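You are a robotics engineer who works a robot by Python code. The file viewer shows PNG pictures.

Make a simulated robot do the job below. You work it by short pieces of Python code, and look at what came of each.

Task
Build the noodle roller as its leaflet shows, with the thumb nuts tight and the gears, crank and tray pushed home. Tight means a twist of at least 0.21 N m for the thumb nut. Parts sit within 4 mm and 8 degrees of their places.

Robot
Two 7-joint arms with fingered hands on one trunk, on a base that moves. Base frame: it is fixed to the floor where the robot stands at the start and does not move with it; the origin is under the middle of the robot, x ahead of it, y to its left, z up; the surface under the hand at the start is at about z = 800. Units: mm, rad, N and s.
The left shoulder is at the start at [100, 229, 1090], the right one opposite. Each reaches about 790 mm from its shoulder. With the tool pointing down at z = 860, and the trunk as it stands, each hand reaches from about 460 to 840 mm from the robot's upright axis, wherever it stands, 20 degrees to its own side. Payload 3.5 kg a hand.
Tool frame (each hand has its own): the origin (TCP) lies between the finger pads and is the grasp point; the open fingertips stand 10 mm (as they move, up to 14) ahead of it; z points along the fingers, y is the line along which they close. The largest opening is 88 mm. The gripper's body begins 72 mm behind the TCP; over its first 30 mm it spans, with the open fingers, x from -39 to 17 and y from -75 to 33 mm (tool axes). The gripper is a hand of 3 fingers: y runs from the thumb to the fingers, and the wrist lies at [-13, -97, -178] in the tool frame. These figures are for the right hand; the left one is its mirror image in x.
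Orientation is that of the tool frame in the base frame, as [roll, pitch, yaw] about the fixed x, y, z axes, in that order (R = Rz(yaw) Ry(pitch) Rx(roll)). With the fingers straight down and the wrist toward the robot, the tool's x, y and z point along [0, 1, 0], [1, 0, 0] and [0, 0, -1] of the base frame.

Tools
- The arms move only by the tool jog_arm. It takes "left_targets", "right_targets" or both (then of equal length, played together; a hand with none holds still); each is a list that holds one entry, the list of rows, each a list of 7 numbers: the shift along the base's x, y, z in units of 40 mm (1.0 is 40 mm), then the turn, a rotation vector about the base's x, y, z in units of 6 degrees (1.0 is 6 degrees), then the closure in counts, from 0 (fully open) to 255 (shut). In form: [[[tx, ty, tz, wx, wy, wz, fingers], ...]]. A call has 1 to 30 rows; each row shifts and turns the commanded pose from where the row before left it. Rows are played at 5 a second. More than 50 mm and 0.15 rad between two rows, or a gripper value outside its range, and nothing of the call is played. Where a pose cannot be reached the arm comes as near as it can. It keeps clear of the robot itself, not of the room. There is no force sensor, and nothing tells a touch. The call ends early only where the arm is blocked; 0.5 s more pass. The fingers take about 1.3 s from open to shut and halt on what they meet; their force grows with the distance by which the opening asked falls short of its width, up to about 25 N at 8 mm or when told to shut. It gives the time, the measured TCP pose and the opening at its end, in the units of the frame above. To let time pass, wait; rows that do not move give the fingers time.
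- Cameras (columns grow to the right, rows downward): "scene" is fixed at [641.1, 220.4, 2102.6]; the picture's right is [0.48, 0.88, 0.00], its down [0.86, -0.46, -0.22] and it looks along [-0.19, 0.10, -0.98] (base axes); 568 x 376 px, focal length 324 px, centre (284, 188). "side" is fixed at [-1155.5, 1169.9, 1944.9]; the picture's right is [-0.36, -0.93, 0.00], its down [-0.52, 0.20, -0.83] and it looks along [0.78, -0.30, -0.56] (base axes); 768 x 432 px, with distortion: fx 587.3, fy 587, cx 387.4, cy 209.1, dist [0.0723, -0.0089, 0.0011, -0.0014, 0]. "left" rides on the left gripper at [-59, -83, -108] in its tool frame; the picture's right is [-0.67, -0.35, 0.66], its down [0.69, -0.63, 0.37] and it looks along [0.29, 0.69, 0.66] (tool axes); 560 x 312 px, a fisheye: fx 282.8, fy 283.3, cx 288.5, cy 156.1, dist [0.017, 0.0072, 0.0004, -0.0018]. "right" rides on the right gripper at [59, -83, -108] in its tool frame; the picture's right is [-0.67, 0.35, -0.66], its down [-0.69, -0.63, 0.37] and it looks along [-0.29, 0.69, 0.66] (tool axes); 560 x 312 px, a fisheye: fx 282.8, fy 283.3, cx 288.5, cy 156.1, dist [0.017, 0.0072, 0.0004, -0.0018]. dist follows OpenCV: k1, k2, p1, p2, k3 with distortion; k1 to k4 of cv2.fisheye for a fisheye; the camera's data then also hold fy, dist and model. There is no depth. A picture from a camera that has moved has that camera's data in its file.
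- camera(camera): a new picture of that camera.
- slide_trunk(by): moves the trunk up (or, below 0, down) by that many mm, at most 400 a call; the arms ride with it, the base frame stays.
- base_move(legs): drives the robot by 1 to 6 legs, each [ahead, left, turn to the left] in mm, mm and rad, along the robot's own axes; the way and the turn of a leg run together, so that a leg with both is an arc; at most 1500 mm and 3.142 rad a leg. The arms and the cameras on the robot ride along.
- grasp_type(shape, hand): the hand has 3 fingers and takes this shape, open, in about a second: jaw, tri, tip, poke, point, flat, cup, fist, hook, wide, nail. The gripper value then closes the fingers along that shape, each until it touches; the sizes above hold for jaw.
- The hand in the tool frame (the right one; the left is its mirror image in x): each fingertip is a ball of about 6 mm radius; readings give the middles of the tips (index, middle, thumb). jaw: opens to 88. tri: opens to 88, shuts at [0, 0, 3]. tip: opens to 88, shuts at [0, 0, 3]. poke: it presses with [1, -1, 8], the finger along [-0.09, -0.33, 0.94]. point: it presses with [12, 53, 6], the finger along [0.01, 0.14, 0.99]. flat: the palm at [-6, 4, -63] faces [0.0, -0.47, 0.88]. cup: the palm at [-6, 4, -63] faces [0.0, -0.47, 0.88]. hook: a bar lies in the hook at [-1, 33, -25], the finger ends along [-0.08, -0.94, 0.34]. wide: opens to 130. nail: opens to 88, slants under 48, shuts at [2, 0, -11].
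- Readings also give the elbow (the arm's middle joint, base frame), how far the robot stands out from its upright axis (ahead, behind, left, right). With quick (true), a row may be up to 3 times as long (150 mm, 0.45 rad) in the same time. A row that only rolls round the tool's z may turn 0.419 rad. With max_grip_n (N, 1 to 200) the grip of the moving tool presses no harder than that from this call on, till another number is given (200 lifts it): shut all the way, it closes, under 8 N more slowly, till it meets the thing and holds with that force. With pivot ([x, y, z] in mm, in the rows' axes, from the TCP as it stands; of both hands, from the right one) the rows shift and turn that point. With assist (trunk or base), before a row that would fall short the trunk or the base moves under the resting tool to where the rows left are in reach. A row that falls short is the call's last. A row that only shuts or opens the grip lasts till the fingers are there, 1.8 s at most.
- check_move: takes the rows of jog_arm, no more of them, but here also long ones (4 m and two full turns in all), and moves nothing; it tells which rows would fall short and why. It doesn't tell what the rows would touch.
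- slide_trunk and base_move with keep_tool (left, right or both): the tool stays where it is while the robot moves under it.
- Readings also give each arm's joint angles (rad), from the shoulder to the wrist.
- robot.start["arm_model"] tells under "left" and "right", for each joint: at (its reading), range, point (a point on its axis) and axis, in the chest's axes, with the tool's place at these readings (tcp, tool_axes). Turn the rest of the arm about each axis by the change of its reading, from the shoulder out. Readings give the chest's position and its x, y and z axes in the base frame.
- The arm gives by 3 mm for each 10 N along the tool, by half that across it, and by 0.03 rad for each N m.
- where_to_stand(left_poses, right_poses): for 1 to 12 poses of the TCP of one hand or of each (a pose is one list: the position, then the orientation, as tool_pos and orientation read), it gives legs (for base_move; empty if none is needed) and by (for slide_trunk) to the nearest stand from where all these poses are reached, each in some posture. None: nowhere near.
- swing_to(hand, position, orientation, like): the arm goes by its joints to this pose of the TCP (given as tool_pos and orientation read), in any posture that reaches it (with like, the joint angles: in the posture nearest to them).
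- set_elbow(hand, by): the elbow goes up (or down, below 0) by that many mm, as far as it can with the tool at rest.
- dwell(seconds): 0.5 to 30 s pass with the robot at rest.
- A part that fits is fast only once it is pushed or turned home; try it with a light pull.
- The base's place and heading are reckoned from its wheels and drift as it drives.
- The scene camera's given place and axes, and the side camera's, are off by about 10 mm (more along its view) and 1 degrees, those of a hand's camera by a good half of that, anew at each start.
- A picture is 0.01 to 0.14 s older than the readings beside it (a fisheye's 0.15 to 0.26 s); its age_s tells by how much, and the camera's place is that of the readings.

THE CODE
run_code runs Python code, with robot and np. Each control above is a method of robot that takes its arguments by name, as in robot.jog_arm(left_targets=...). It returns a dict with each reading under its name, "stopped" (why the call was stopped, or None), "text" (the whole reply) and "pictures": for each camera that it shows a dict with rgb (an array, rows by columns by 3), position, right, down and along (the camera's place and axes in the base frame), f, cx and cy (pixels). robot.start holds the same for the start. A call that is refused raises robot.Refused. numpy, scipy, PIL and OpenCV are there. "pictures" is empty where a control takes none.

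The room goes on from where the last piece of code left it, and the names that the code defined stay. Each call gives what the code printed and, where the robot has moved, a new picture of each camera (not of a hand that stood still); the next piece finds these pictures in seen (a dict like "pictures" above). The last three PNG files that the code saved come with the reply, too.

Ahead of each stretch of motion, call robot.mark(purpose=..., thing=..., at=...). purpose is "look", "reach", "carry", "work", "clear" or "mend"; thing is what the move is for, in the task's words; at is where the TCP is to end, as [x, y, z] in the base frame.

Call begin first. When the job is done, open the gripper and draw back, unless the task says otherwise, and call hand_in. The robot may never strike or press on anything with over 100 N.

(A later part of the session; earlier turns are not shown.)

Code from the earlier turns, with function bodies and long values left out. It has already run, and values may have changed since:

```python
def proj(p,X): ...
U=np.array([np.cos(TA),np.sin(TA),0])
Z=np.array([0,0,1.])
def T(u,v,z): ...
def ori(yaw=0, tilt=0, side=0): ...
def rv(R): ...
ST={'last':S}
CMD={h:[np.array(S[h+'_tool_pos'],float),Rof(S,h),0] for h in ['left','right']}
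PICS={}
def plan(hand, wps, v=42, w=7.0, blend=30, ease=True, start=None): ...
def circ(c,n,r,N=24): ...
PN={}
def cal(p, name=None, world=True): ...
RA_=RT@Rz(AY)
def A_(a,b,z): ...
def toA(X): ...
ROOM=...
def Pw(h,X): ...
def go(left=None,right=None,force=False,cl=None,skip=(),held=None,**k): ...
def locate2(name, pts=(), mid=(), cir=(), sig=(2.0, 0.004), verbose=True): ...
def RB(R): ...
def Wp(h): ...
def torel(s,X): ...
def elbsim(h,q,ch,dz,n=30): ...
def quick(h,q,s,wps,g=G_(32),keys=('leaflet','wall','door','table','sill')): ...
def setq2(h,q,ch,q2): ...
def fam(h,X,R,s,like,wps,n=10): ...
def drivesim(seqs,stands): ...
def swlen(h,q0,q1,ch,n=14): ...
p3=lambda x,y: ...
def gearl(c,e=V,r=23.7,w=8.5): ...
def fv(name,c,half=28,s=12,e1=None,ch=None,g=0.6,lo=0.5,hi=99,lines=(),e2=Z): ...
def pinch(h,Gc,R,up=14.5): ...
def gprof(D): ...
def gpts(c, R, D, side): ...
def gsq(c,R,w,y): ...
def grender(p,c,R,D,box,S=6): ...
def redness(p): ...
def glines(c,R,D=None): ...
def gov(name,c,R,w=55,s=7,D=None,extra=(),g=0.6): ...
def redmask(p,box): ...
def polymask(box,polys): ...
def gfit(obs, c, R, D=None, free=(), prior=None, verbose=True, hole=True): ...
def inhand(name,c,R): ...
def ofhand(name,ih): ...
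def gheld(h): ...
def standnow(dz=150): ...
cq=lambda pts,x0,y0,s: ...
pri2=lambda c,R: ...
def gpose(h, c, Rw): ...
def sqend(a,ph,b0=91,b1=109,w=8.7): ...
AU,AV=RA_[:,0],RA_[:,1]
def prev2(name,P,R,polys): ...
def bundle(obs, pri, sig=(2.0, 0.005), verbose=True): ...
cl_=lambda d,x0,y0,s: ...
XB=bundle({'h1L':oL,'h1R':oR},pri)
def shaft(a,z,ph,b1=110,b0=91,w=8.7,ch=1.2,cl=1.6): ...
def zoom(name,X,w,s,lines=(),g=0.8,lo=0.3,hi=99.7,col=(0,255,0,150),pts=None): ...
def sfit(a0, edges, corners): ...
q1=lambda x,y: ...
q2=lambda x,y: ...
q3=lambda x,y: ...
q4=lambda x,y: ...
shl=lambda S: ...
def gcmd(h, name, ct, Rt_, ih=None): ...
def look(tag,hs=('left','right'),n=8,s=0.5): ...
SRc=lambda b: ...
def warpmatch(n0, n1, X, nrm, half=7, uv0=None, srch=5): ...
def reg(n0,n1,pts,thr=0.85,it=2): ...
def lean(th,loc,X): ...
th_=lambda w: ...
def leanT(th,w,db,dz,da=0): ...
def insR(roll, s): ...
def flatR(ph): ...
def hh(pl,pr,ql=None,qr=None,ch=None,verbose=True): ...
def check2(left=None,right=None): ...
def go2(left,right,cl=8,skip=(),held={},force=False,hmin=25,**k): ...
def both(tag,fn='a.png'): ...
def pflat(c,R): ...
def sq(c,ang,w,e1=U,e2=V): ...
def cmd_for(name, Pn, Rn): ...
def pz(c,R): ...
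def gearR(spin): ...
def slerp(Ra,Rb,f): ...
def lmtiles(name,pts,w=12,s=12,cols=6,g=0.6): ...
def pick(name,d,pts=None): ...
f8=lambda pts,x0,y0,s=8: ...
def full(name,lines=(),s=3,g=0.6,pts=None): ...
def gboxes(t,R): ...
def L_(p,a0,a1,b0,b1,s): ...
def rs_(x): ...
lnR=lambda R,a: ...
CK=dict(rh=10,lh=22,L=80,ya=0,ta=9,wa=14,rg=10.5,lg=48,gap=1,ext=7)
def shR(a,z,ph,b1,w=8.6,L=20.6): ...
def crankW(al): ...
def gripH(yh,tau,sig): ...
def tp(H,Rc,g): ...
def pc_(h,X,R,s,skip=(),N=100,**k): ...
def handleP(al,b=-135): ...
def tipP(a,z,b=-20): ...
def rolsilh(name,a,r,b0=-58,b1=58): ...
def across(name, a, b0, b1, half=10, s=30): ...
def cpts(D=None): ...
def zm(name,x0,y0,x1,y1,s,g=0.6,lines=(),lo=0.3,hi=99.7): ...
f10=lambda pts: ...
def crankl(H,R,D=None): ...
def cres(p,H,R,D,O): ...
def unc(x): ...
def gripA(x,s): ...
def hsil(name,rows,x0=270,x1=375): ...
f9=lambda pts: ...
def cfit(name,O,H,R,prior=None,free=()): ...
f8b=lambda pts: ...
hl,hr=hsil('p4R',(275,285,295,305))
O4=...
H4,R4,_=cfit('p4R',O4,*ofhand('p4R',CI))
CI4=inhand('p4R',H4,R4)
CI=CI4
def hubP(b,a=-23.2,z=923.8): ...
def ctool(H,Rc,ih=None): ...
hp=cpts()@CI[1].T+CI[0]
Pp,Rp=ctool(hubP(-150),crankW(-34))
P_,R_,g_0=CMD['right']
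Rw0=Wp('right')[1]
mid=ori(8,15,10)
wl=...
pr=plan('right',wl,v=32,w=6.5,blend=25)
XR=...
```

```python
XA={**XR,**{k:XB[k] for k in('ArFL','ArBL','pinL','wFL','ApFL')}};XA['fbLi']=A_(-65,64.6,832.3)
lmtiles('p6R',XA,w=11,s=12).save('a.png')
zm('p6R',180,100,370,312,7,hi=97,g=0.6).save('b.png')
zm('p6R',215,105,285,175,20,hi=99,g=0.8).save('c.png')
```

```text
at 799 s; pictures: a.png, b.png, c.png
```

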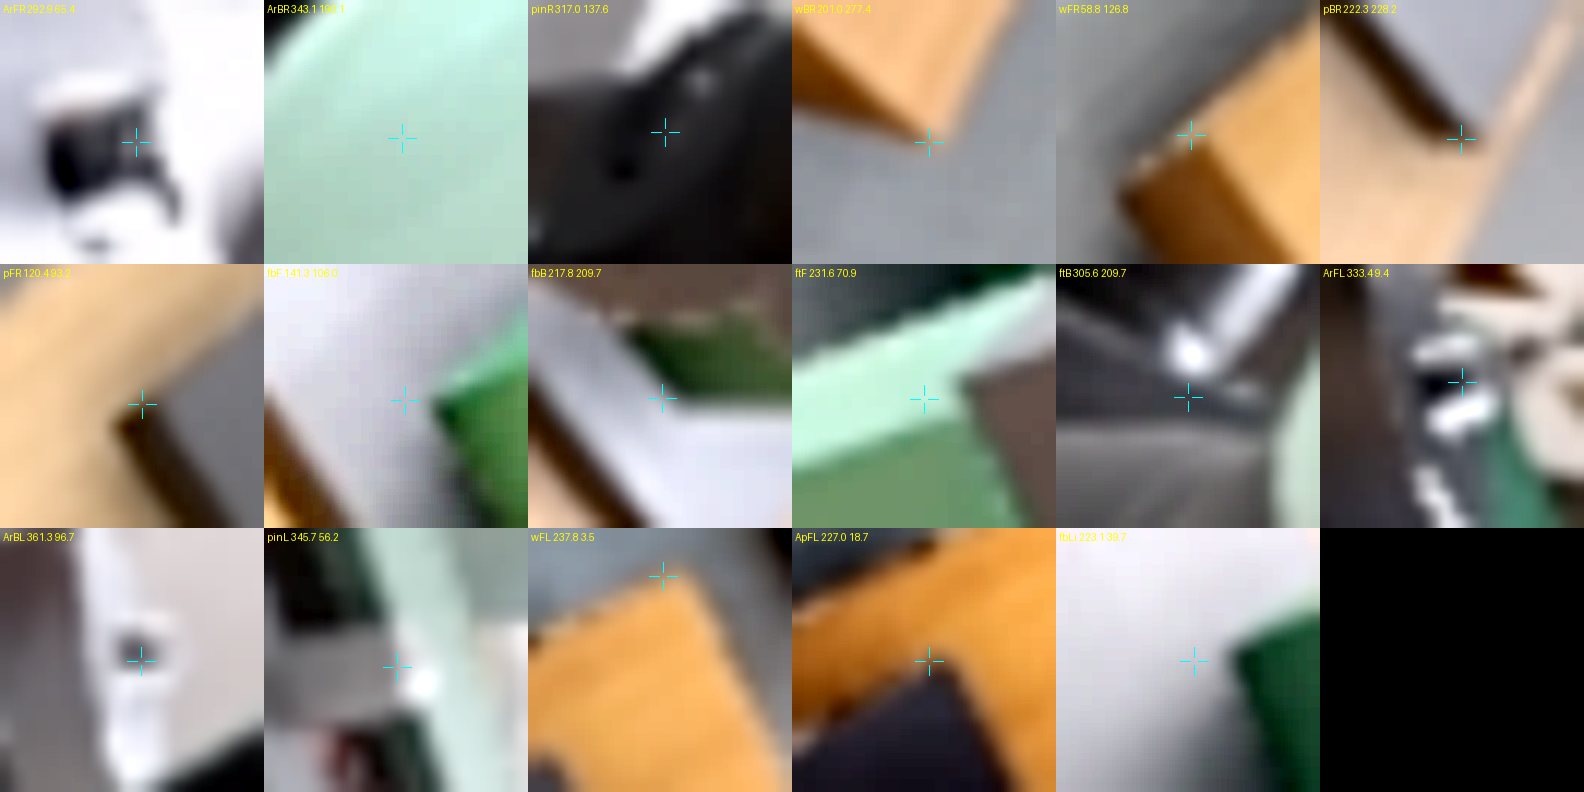

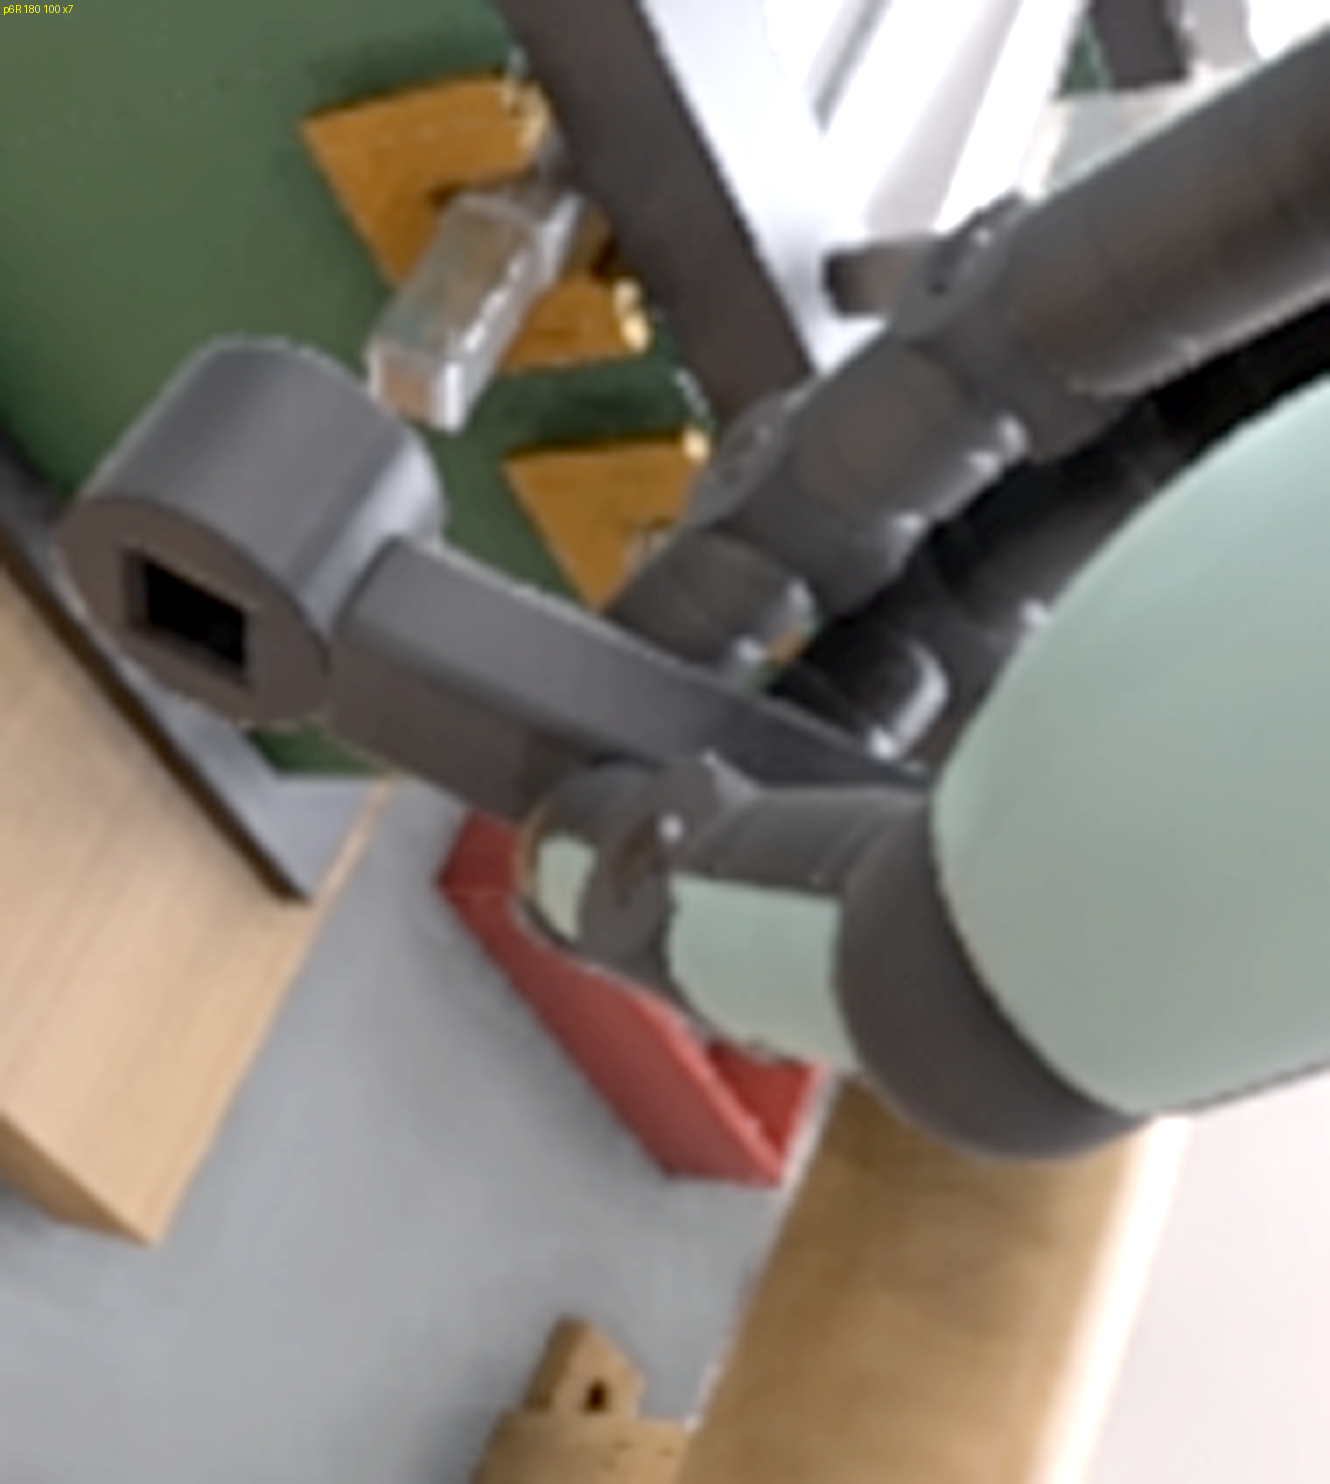

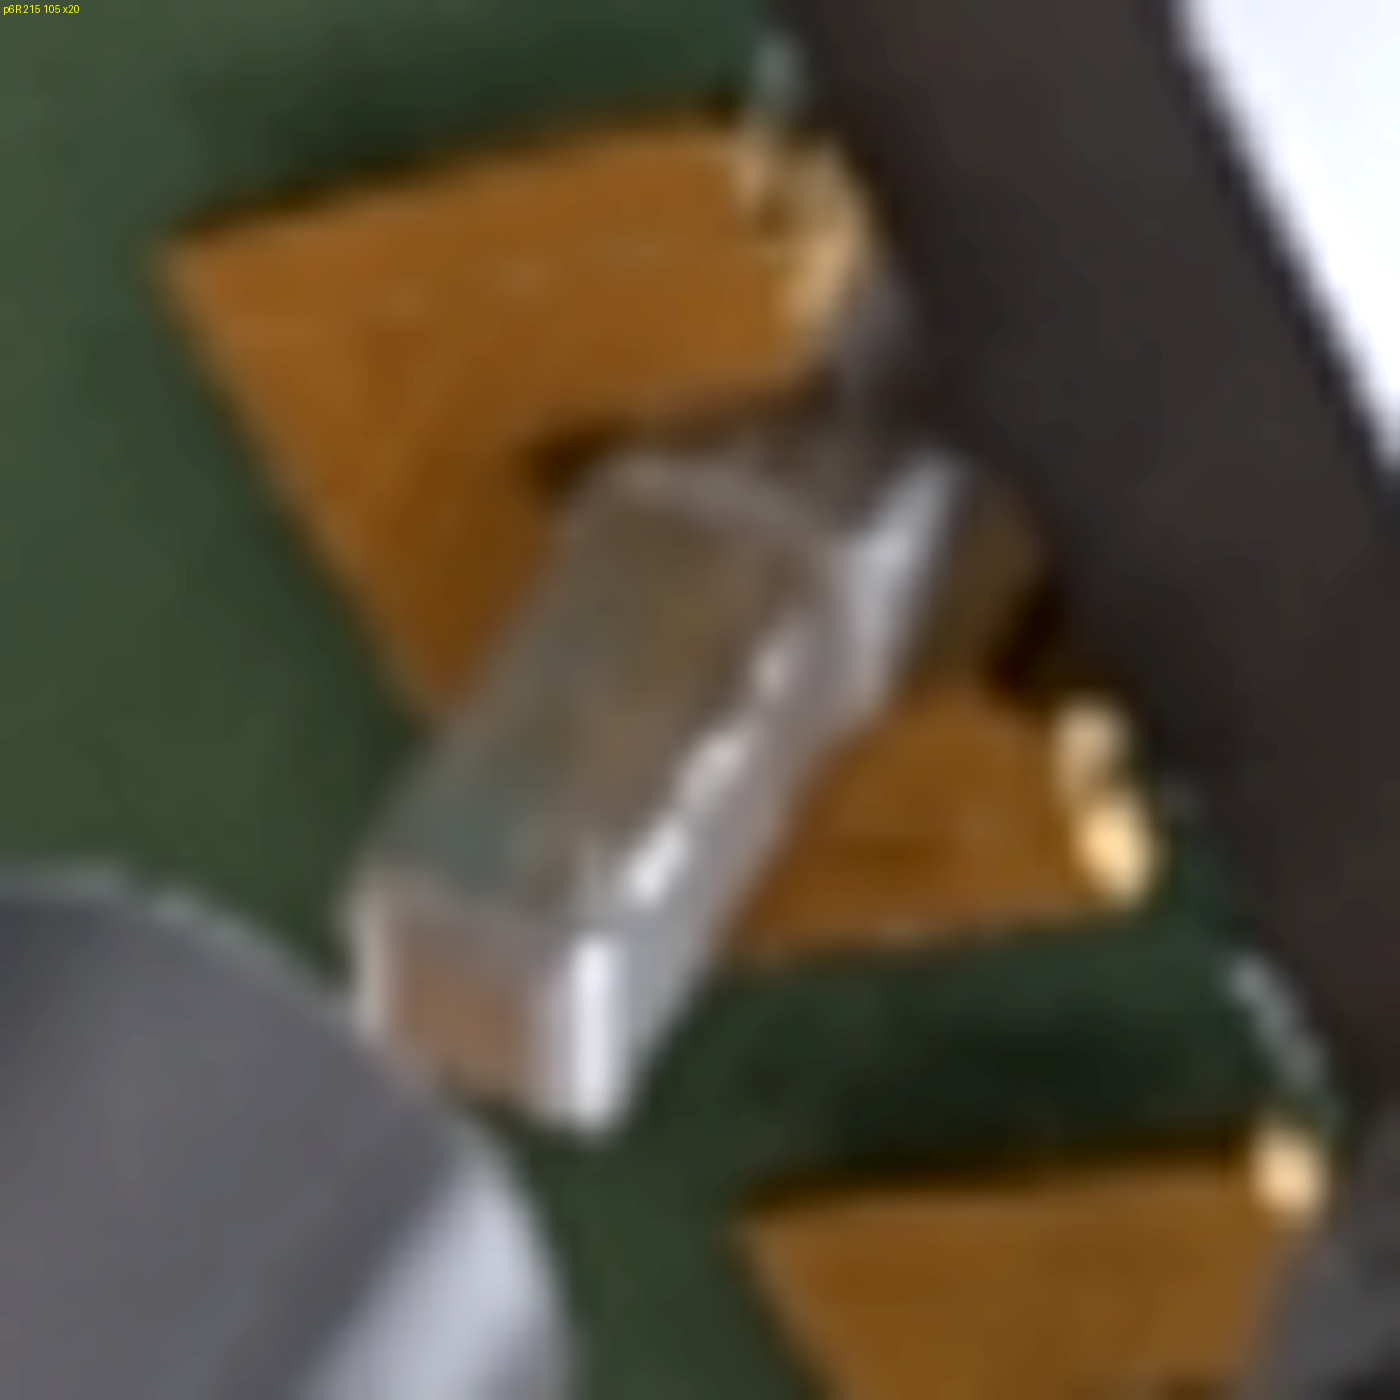

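```python
import inspect
print({k:toA(v).round(1) for k,v in XA.items()})
PN.pop('p6R',None)
d6=dict(wBR=(0.5,0.4),wFR=(1.0,0.3),pBR=(2.0,0.5),pFR=(1.0,-0.4),fbF=(2.2,0),fbB=(1.0,1.2),ArFR=(1.7,0.5),ArBL=(1.5,-0.8),ArFL=(1.6,0),wFL=(1.3,-0.8),ApFL=(1.2,-0.8),fbLi=(2.8,-0.7))
o6=pick('p6R',d6,XA)
locate2('p6R',pts=[(XA[k],o6[k],1) for k in o6],sig=(2.0,0.006))
H0,R0=ofhand('p6R',CI);print(toA(H0).round(1),(RA_.T@R0).round(3))
f7=lambda L:(np.array(L,float)+.5)/7-.5+[180,100]
O6=dict(outer=f7([(55,530),(80,500),(130,498),(220,540),(290,600),(328,660),(80,600),(140,670),(240,720)]),
inner=f7([(220,345),(270,342),(330,365),(400,425),(435,480),(440,525)]),sil=f7([(100,470),(190,368)]),sq=f7([(122,548),(250,612),(250,690),(125,628)]),
ati=f7([(420,540),(560,600),(740,685),(880,755)]),ato=f7([(350,622),(560,727)]),abo=f7([(340,730),(510,815)]),hl=f7([(835,1095),(765,1265),(695,1440)]),hr=f7([(1190,1130),(1085,1470)]))
H6,R6,D6=cfit('p6R',O6,H0,R0)
print(toA(H6).round(1),(RA_.T@R6).round(3),np.degrees(rv(RA_.T@R6@crankW(-34).T@RA_)).round(1))
print(cres(cal('p6R'),H6,R6,CK,O6).round(1))
zm('p6R',180,100,380,312,7,lines=crankl(H6,R6)+shR(-23.2,923.8,34,-111.5)).save('a.png')
full('p6R',crankl(H6,R6),pts=XA).save('b.png')
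```

```text
{'ArFR': array([-54.2, -74.5, 966.5]), 'ArBR': array([ 54.2, -74.5, 966.5]), 'pinR': array([  0.3, -74.5, 962.5]), 'wBR': array([  94.7, -149.9,  824.8]), 'wFR': array([ -95.2, -149.9,  824.2]), 'pBR': array([ 83.8, -94.5, 831.2]), 'pFR': array([-84.6, -94.4, 831.6]), 'fbF': array([-65. , -84.6, 832.3]), 'fbB': array([ 65. , -84.6, 832.3]), 'ftF': array([-65.3, -84.5, 932. ]), 'ftB': array([ 65.3, -84.5, 932. ]), 'ArFL': array([-54.2,  74.8, 966.8]), 'ArBL': array([ 54.3,  74.5, 966.2]), 'pinL': array([  0.5,  75.1, 962.6]), 'wFL': array([-95.2, 149.9, 824. ]), 'ApFL': array([-84.6,  94.3, 831.6]), 'fbLi': array([-65. ,  64.6, 832.3])}
locate p6R [-0.5  1.  -0.6] [0.28 0.06 0.07] [ 0.7 -0.2 -0.1 -0.1 -0.7 -0.4  0.1  0.4 -1.   0.   0.3 -1.1  0.3 -0.2  0.2  0.8  0.3 -0.3  0.1  0.3  0.2  0.3 -1.4  0.3]
[ -27.  -148.4  926.7] [[ 0.559 -0.001  0.829]
 [ 0.002 -1.    -0.003]
 [ 0.829  0.003 -0.559]]
cfit d [-1.02 -1.38 -3.19  0.45 -2.21  3.08] rms 1.20 sd [0.13 0.24 0.36 0.84 0.62 0.32]
[ -30.2 -147.   927.7] [[ 0.59  -0.026  0.807]
 [-0.052 -0.999  0.006]
 [ 0.806 -0.045 -0.591]] [ 2.6  2.2 -1.4]
[ 1.4  0.8  0.   1.1  0.6  0.8  0.   1.3  1.1  0.4  0.4  0.5  0.2  1.3  2.2  0.6 -1.4  0.6 -2.   0.8 -2.1  0.6 -1.1  1.1 -0.8  0.4  1.4  0.2  1.9  3.4  1.7  1.9  0.7
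 -0.6  0.1 -0.4 -0.4 -2.7]
at 799 s; pictures: a.png, b.png
```

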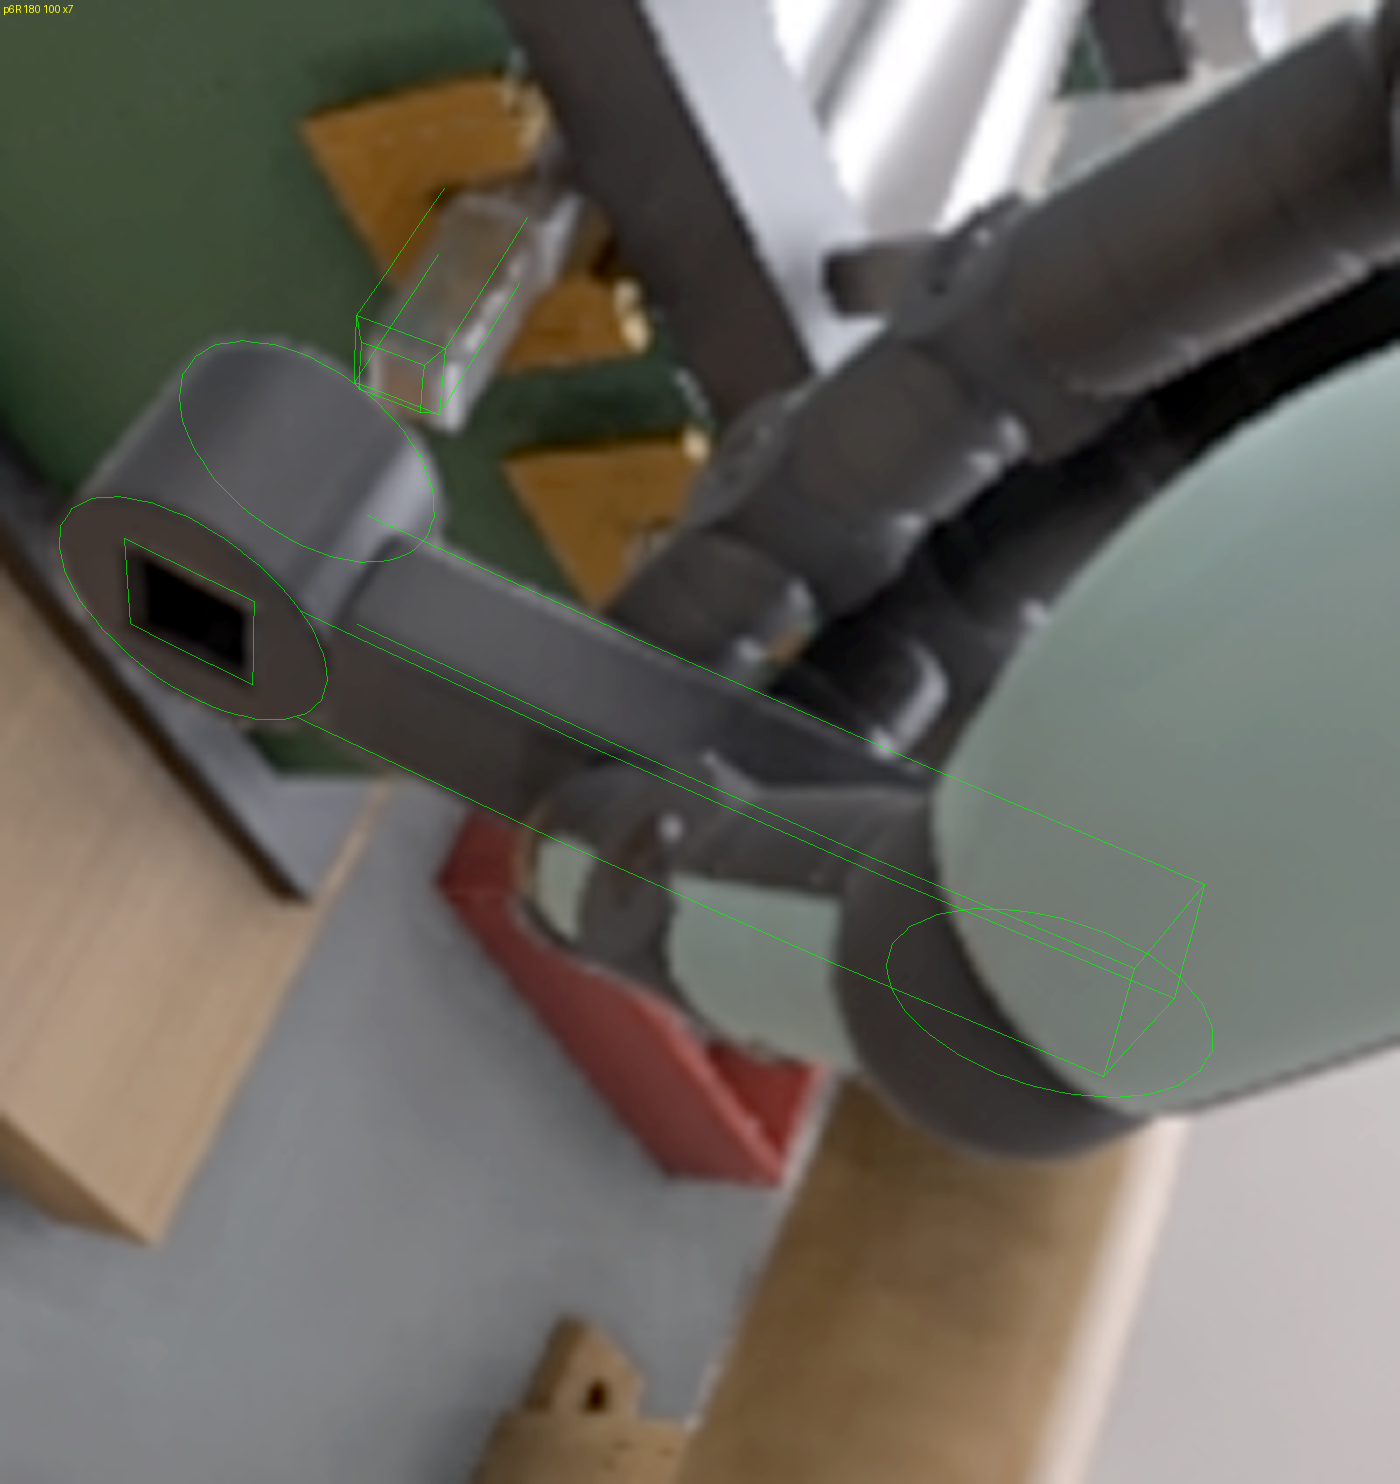

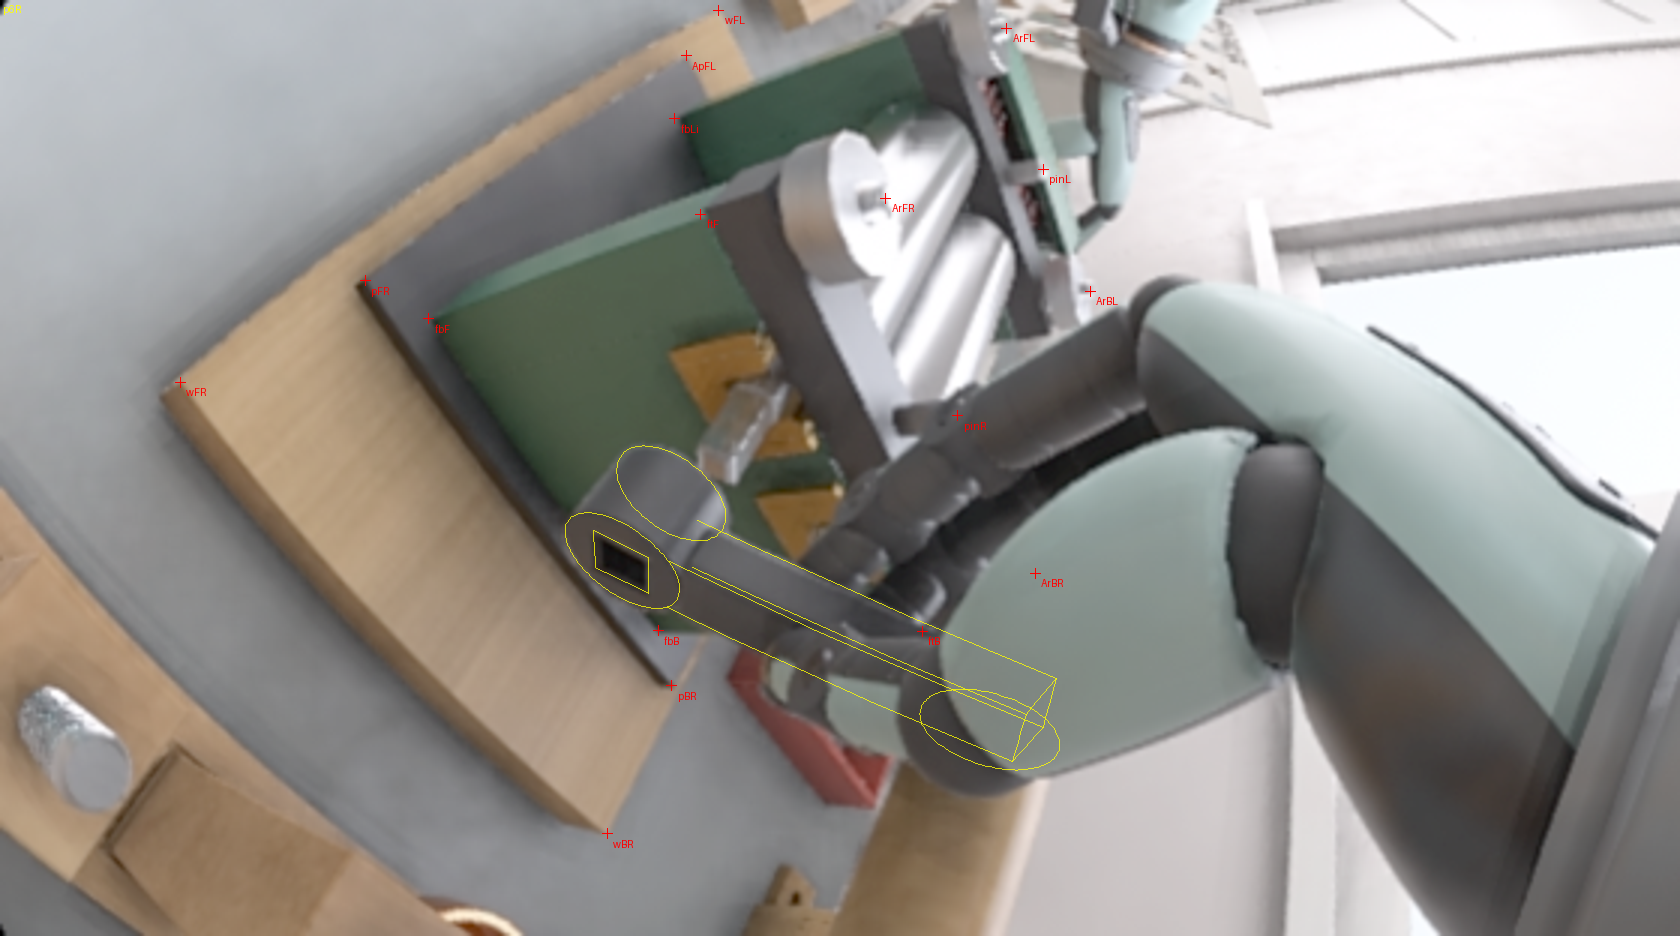

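```python
zm('p6R',183,135,263,210,16).save('a.png')
zm('p6R',183,135,263,210,16,lines=crankl(H6,R6)).save('b.png')
zm('p6R',215,105,280,175,18,lines=shR(-23.2,923.8,34,-111.5)).save('c.png')
print(inhand('p6R',H6,R6))
```

```text
(array([31.76020019, -4.88559826, 24.78275512]), array([[-0.85498675, -0.00935488, -0.51856546],
       [ 0.00122198, -0.99987088,  0.01602286],
       [-0.5186484 ,  0.01306566,  0.85488779]]))
at 799 s; pictures: a.png, b.png, c.png
```

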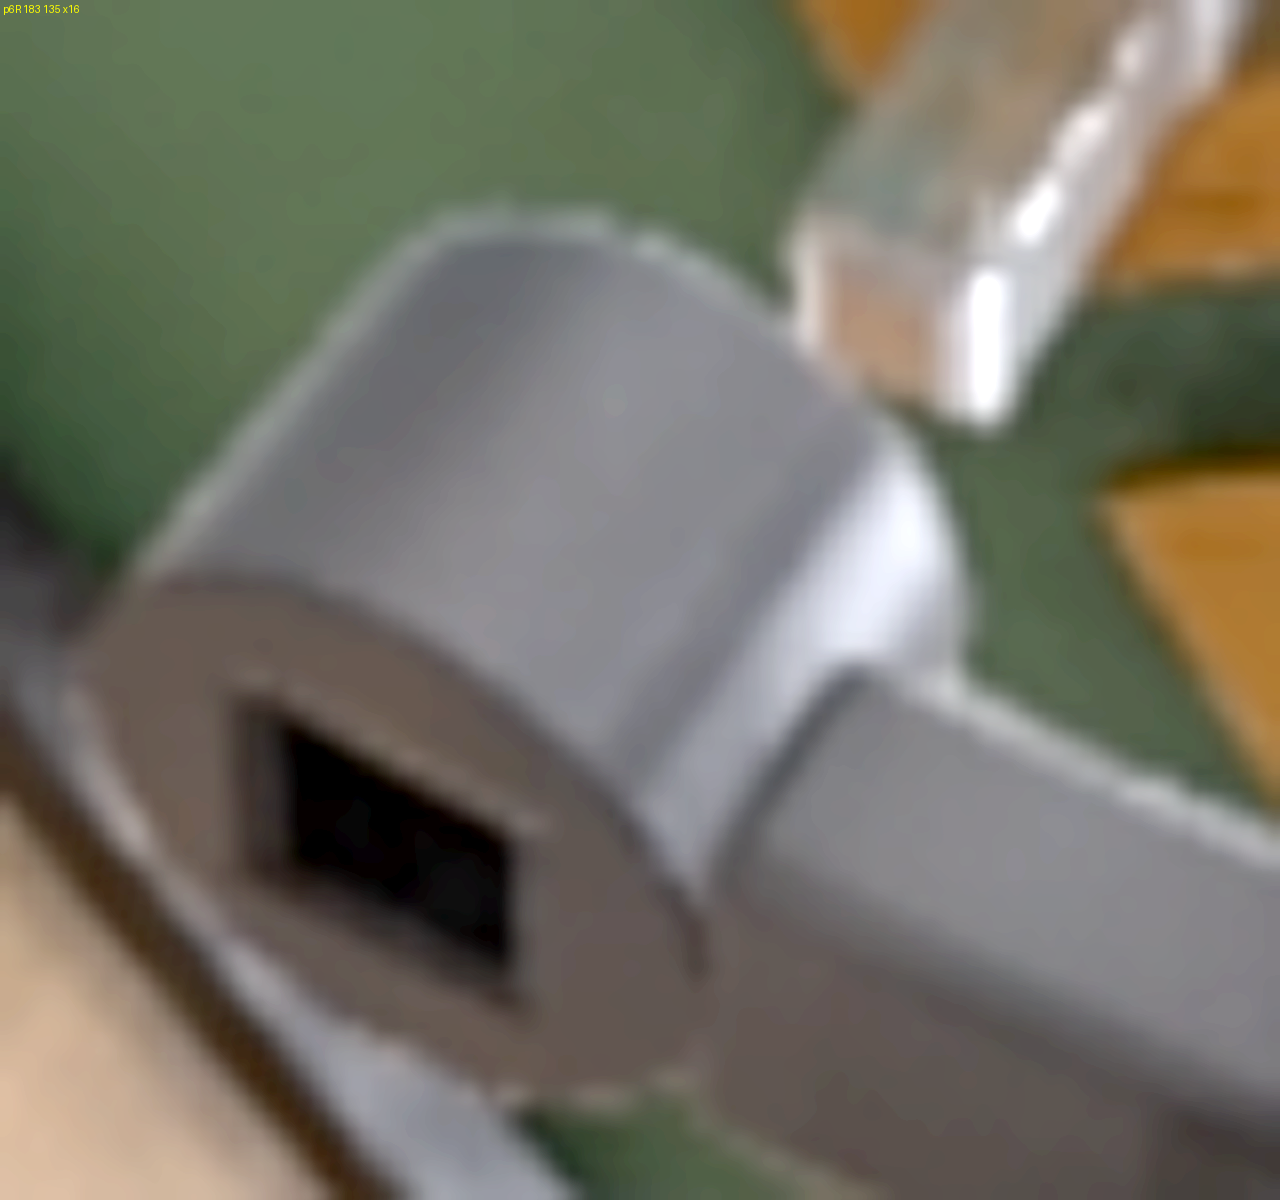

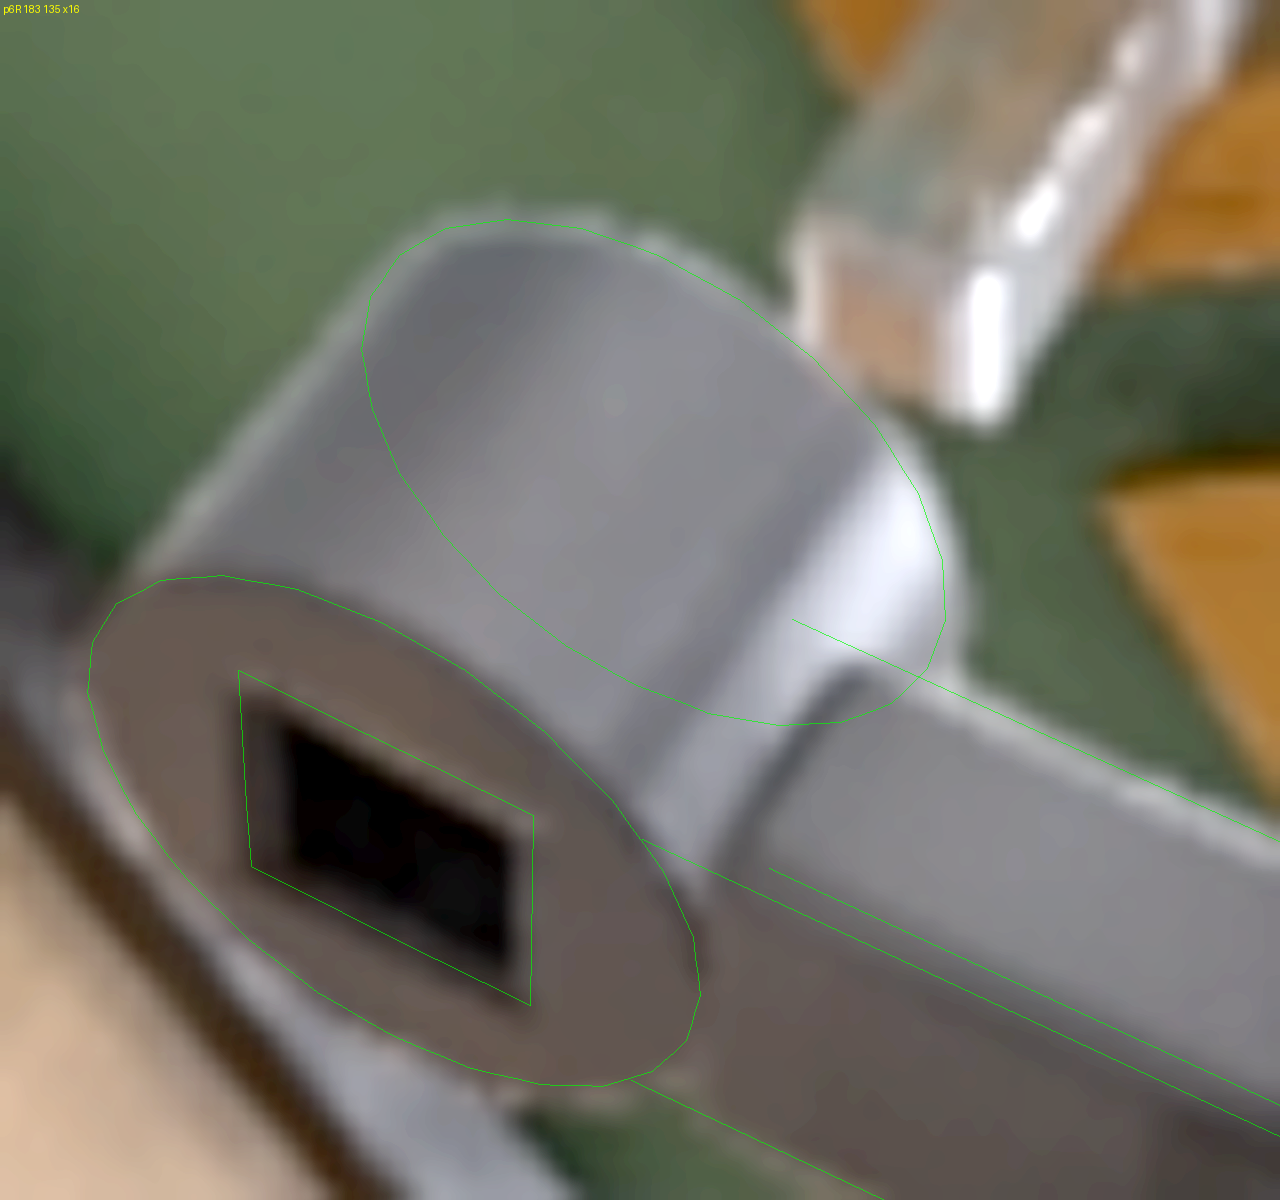

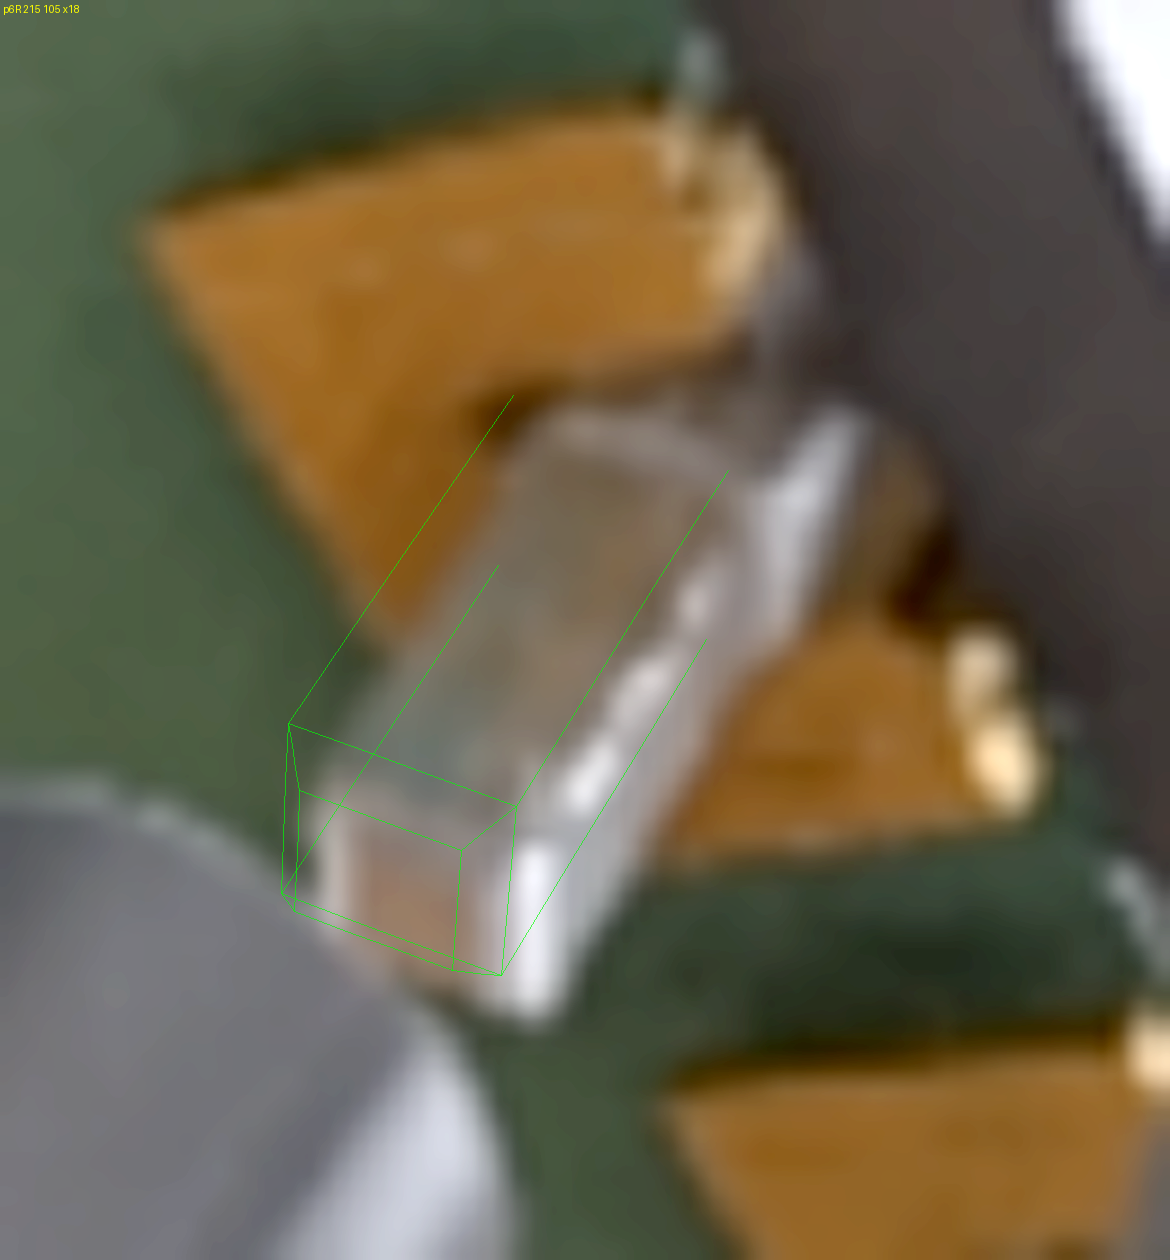

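```python
p=cal('p6R');print('cam',toA(p['position']).round(1))
tip=A_(-23.2,-111.5,923.8)
for n,d in(('a',AU),('b',AV),('z',Z)): print(n,(proj(p,tip+d)-proj(p,tip)).round(2))
for nm,q in PICS.items():
    if q['cam'] in('left','right'):
        try:
            c=cal(nm);v=tip-c['position']
            if v@c['along']>0 and np.linalg.norm(v)<330:
                uv=proj(c,tip)[0]
                if 5<uv[0]<555 and 5<uv[1]<307 and q['stand']>=7: print(nm,q['stand'],toA(c['position']).round(0),uv.round(0),nm in PN,end=' | ')
        except Exception as e: pass
lmtiles('p6R',XA).save('a.png')
zm('p6R',200,20,360,170,8,lines=[circ(A_(-54.2,-74.5,z),Z,15) for z in(950,961)]+[[A_(-65.3,-84.5,931),A_(65.3,-84.5,931),A_(65.3,-84.5,946.5),A_(-65.3,-84.5,946.5),A_(-65.3,-84.5,931)]]).save('b.png')
```

```text
cam [-104.7 -222.6 1034. ]
a [[0.76 1.21]]
b [[ 0.67 -1.05]]
z [[ 1.25 -0.17]]
h1R 8 [-221.  133. 1006.] [411. 253.] True | h2R 8 [-221.  133. 1006.] [411. 253.] True | h3R 8 [-221.  133. 1006.] [411. 253.] True | h4R 8 [-221.  132. 1006.] [411. 252.] True | h5R 8 [-221.  132. 1006.] [411. 252.] True | h6R 8 [-222.  133. 1006.] [410. 253.] True | k0R 8 [-222.  133. 1007.] [409. 254.] False | k1L 8 [-251.  104.  956.] [168.  14.] False | k7L 8 [-250.   97.  940.] [158.   5.] False | m1L 8 [-190.   94.  971.] [ 69. 152.] False | m1R 8 [ -38.  -77. 1118.] [108. 270.] False | m2L 8 [-197.   90.  942.] [ 23. 130.] False | m3L 8 [-197.   90.  942.] [ 23. 130.] False | m4L 8 [-198.   92.  956.] [ 34. 139.] False | n1_R 8 [-112.   51. 1037.] [326. 296.] False | n2_R 8 [-102.   50. 1029.] [335. 305.] False | n3_R 8 [ -72. -163. 1102.] [ 18. 176.] False | p6R 8 [-105. -223. 1034.] [235. 153.] True |
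at 799 s; pictures: a.png, b.png
```

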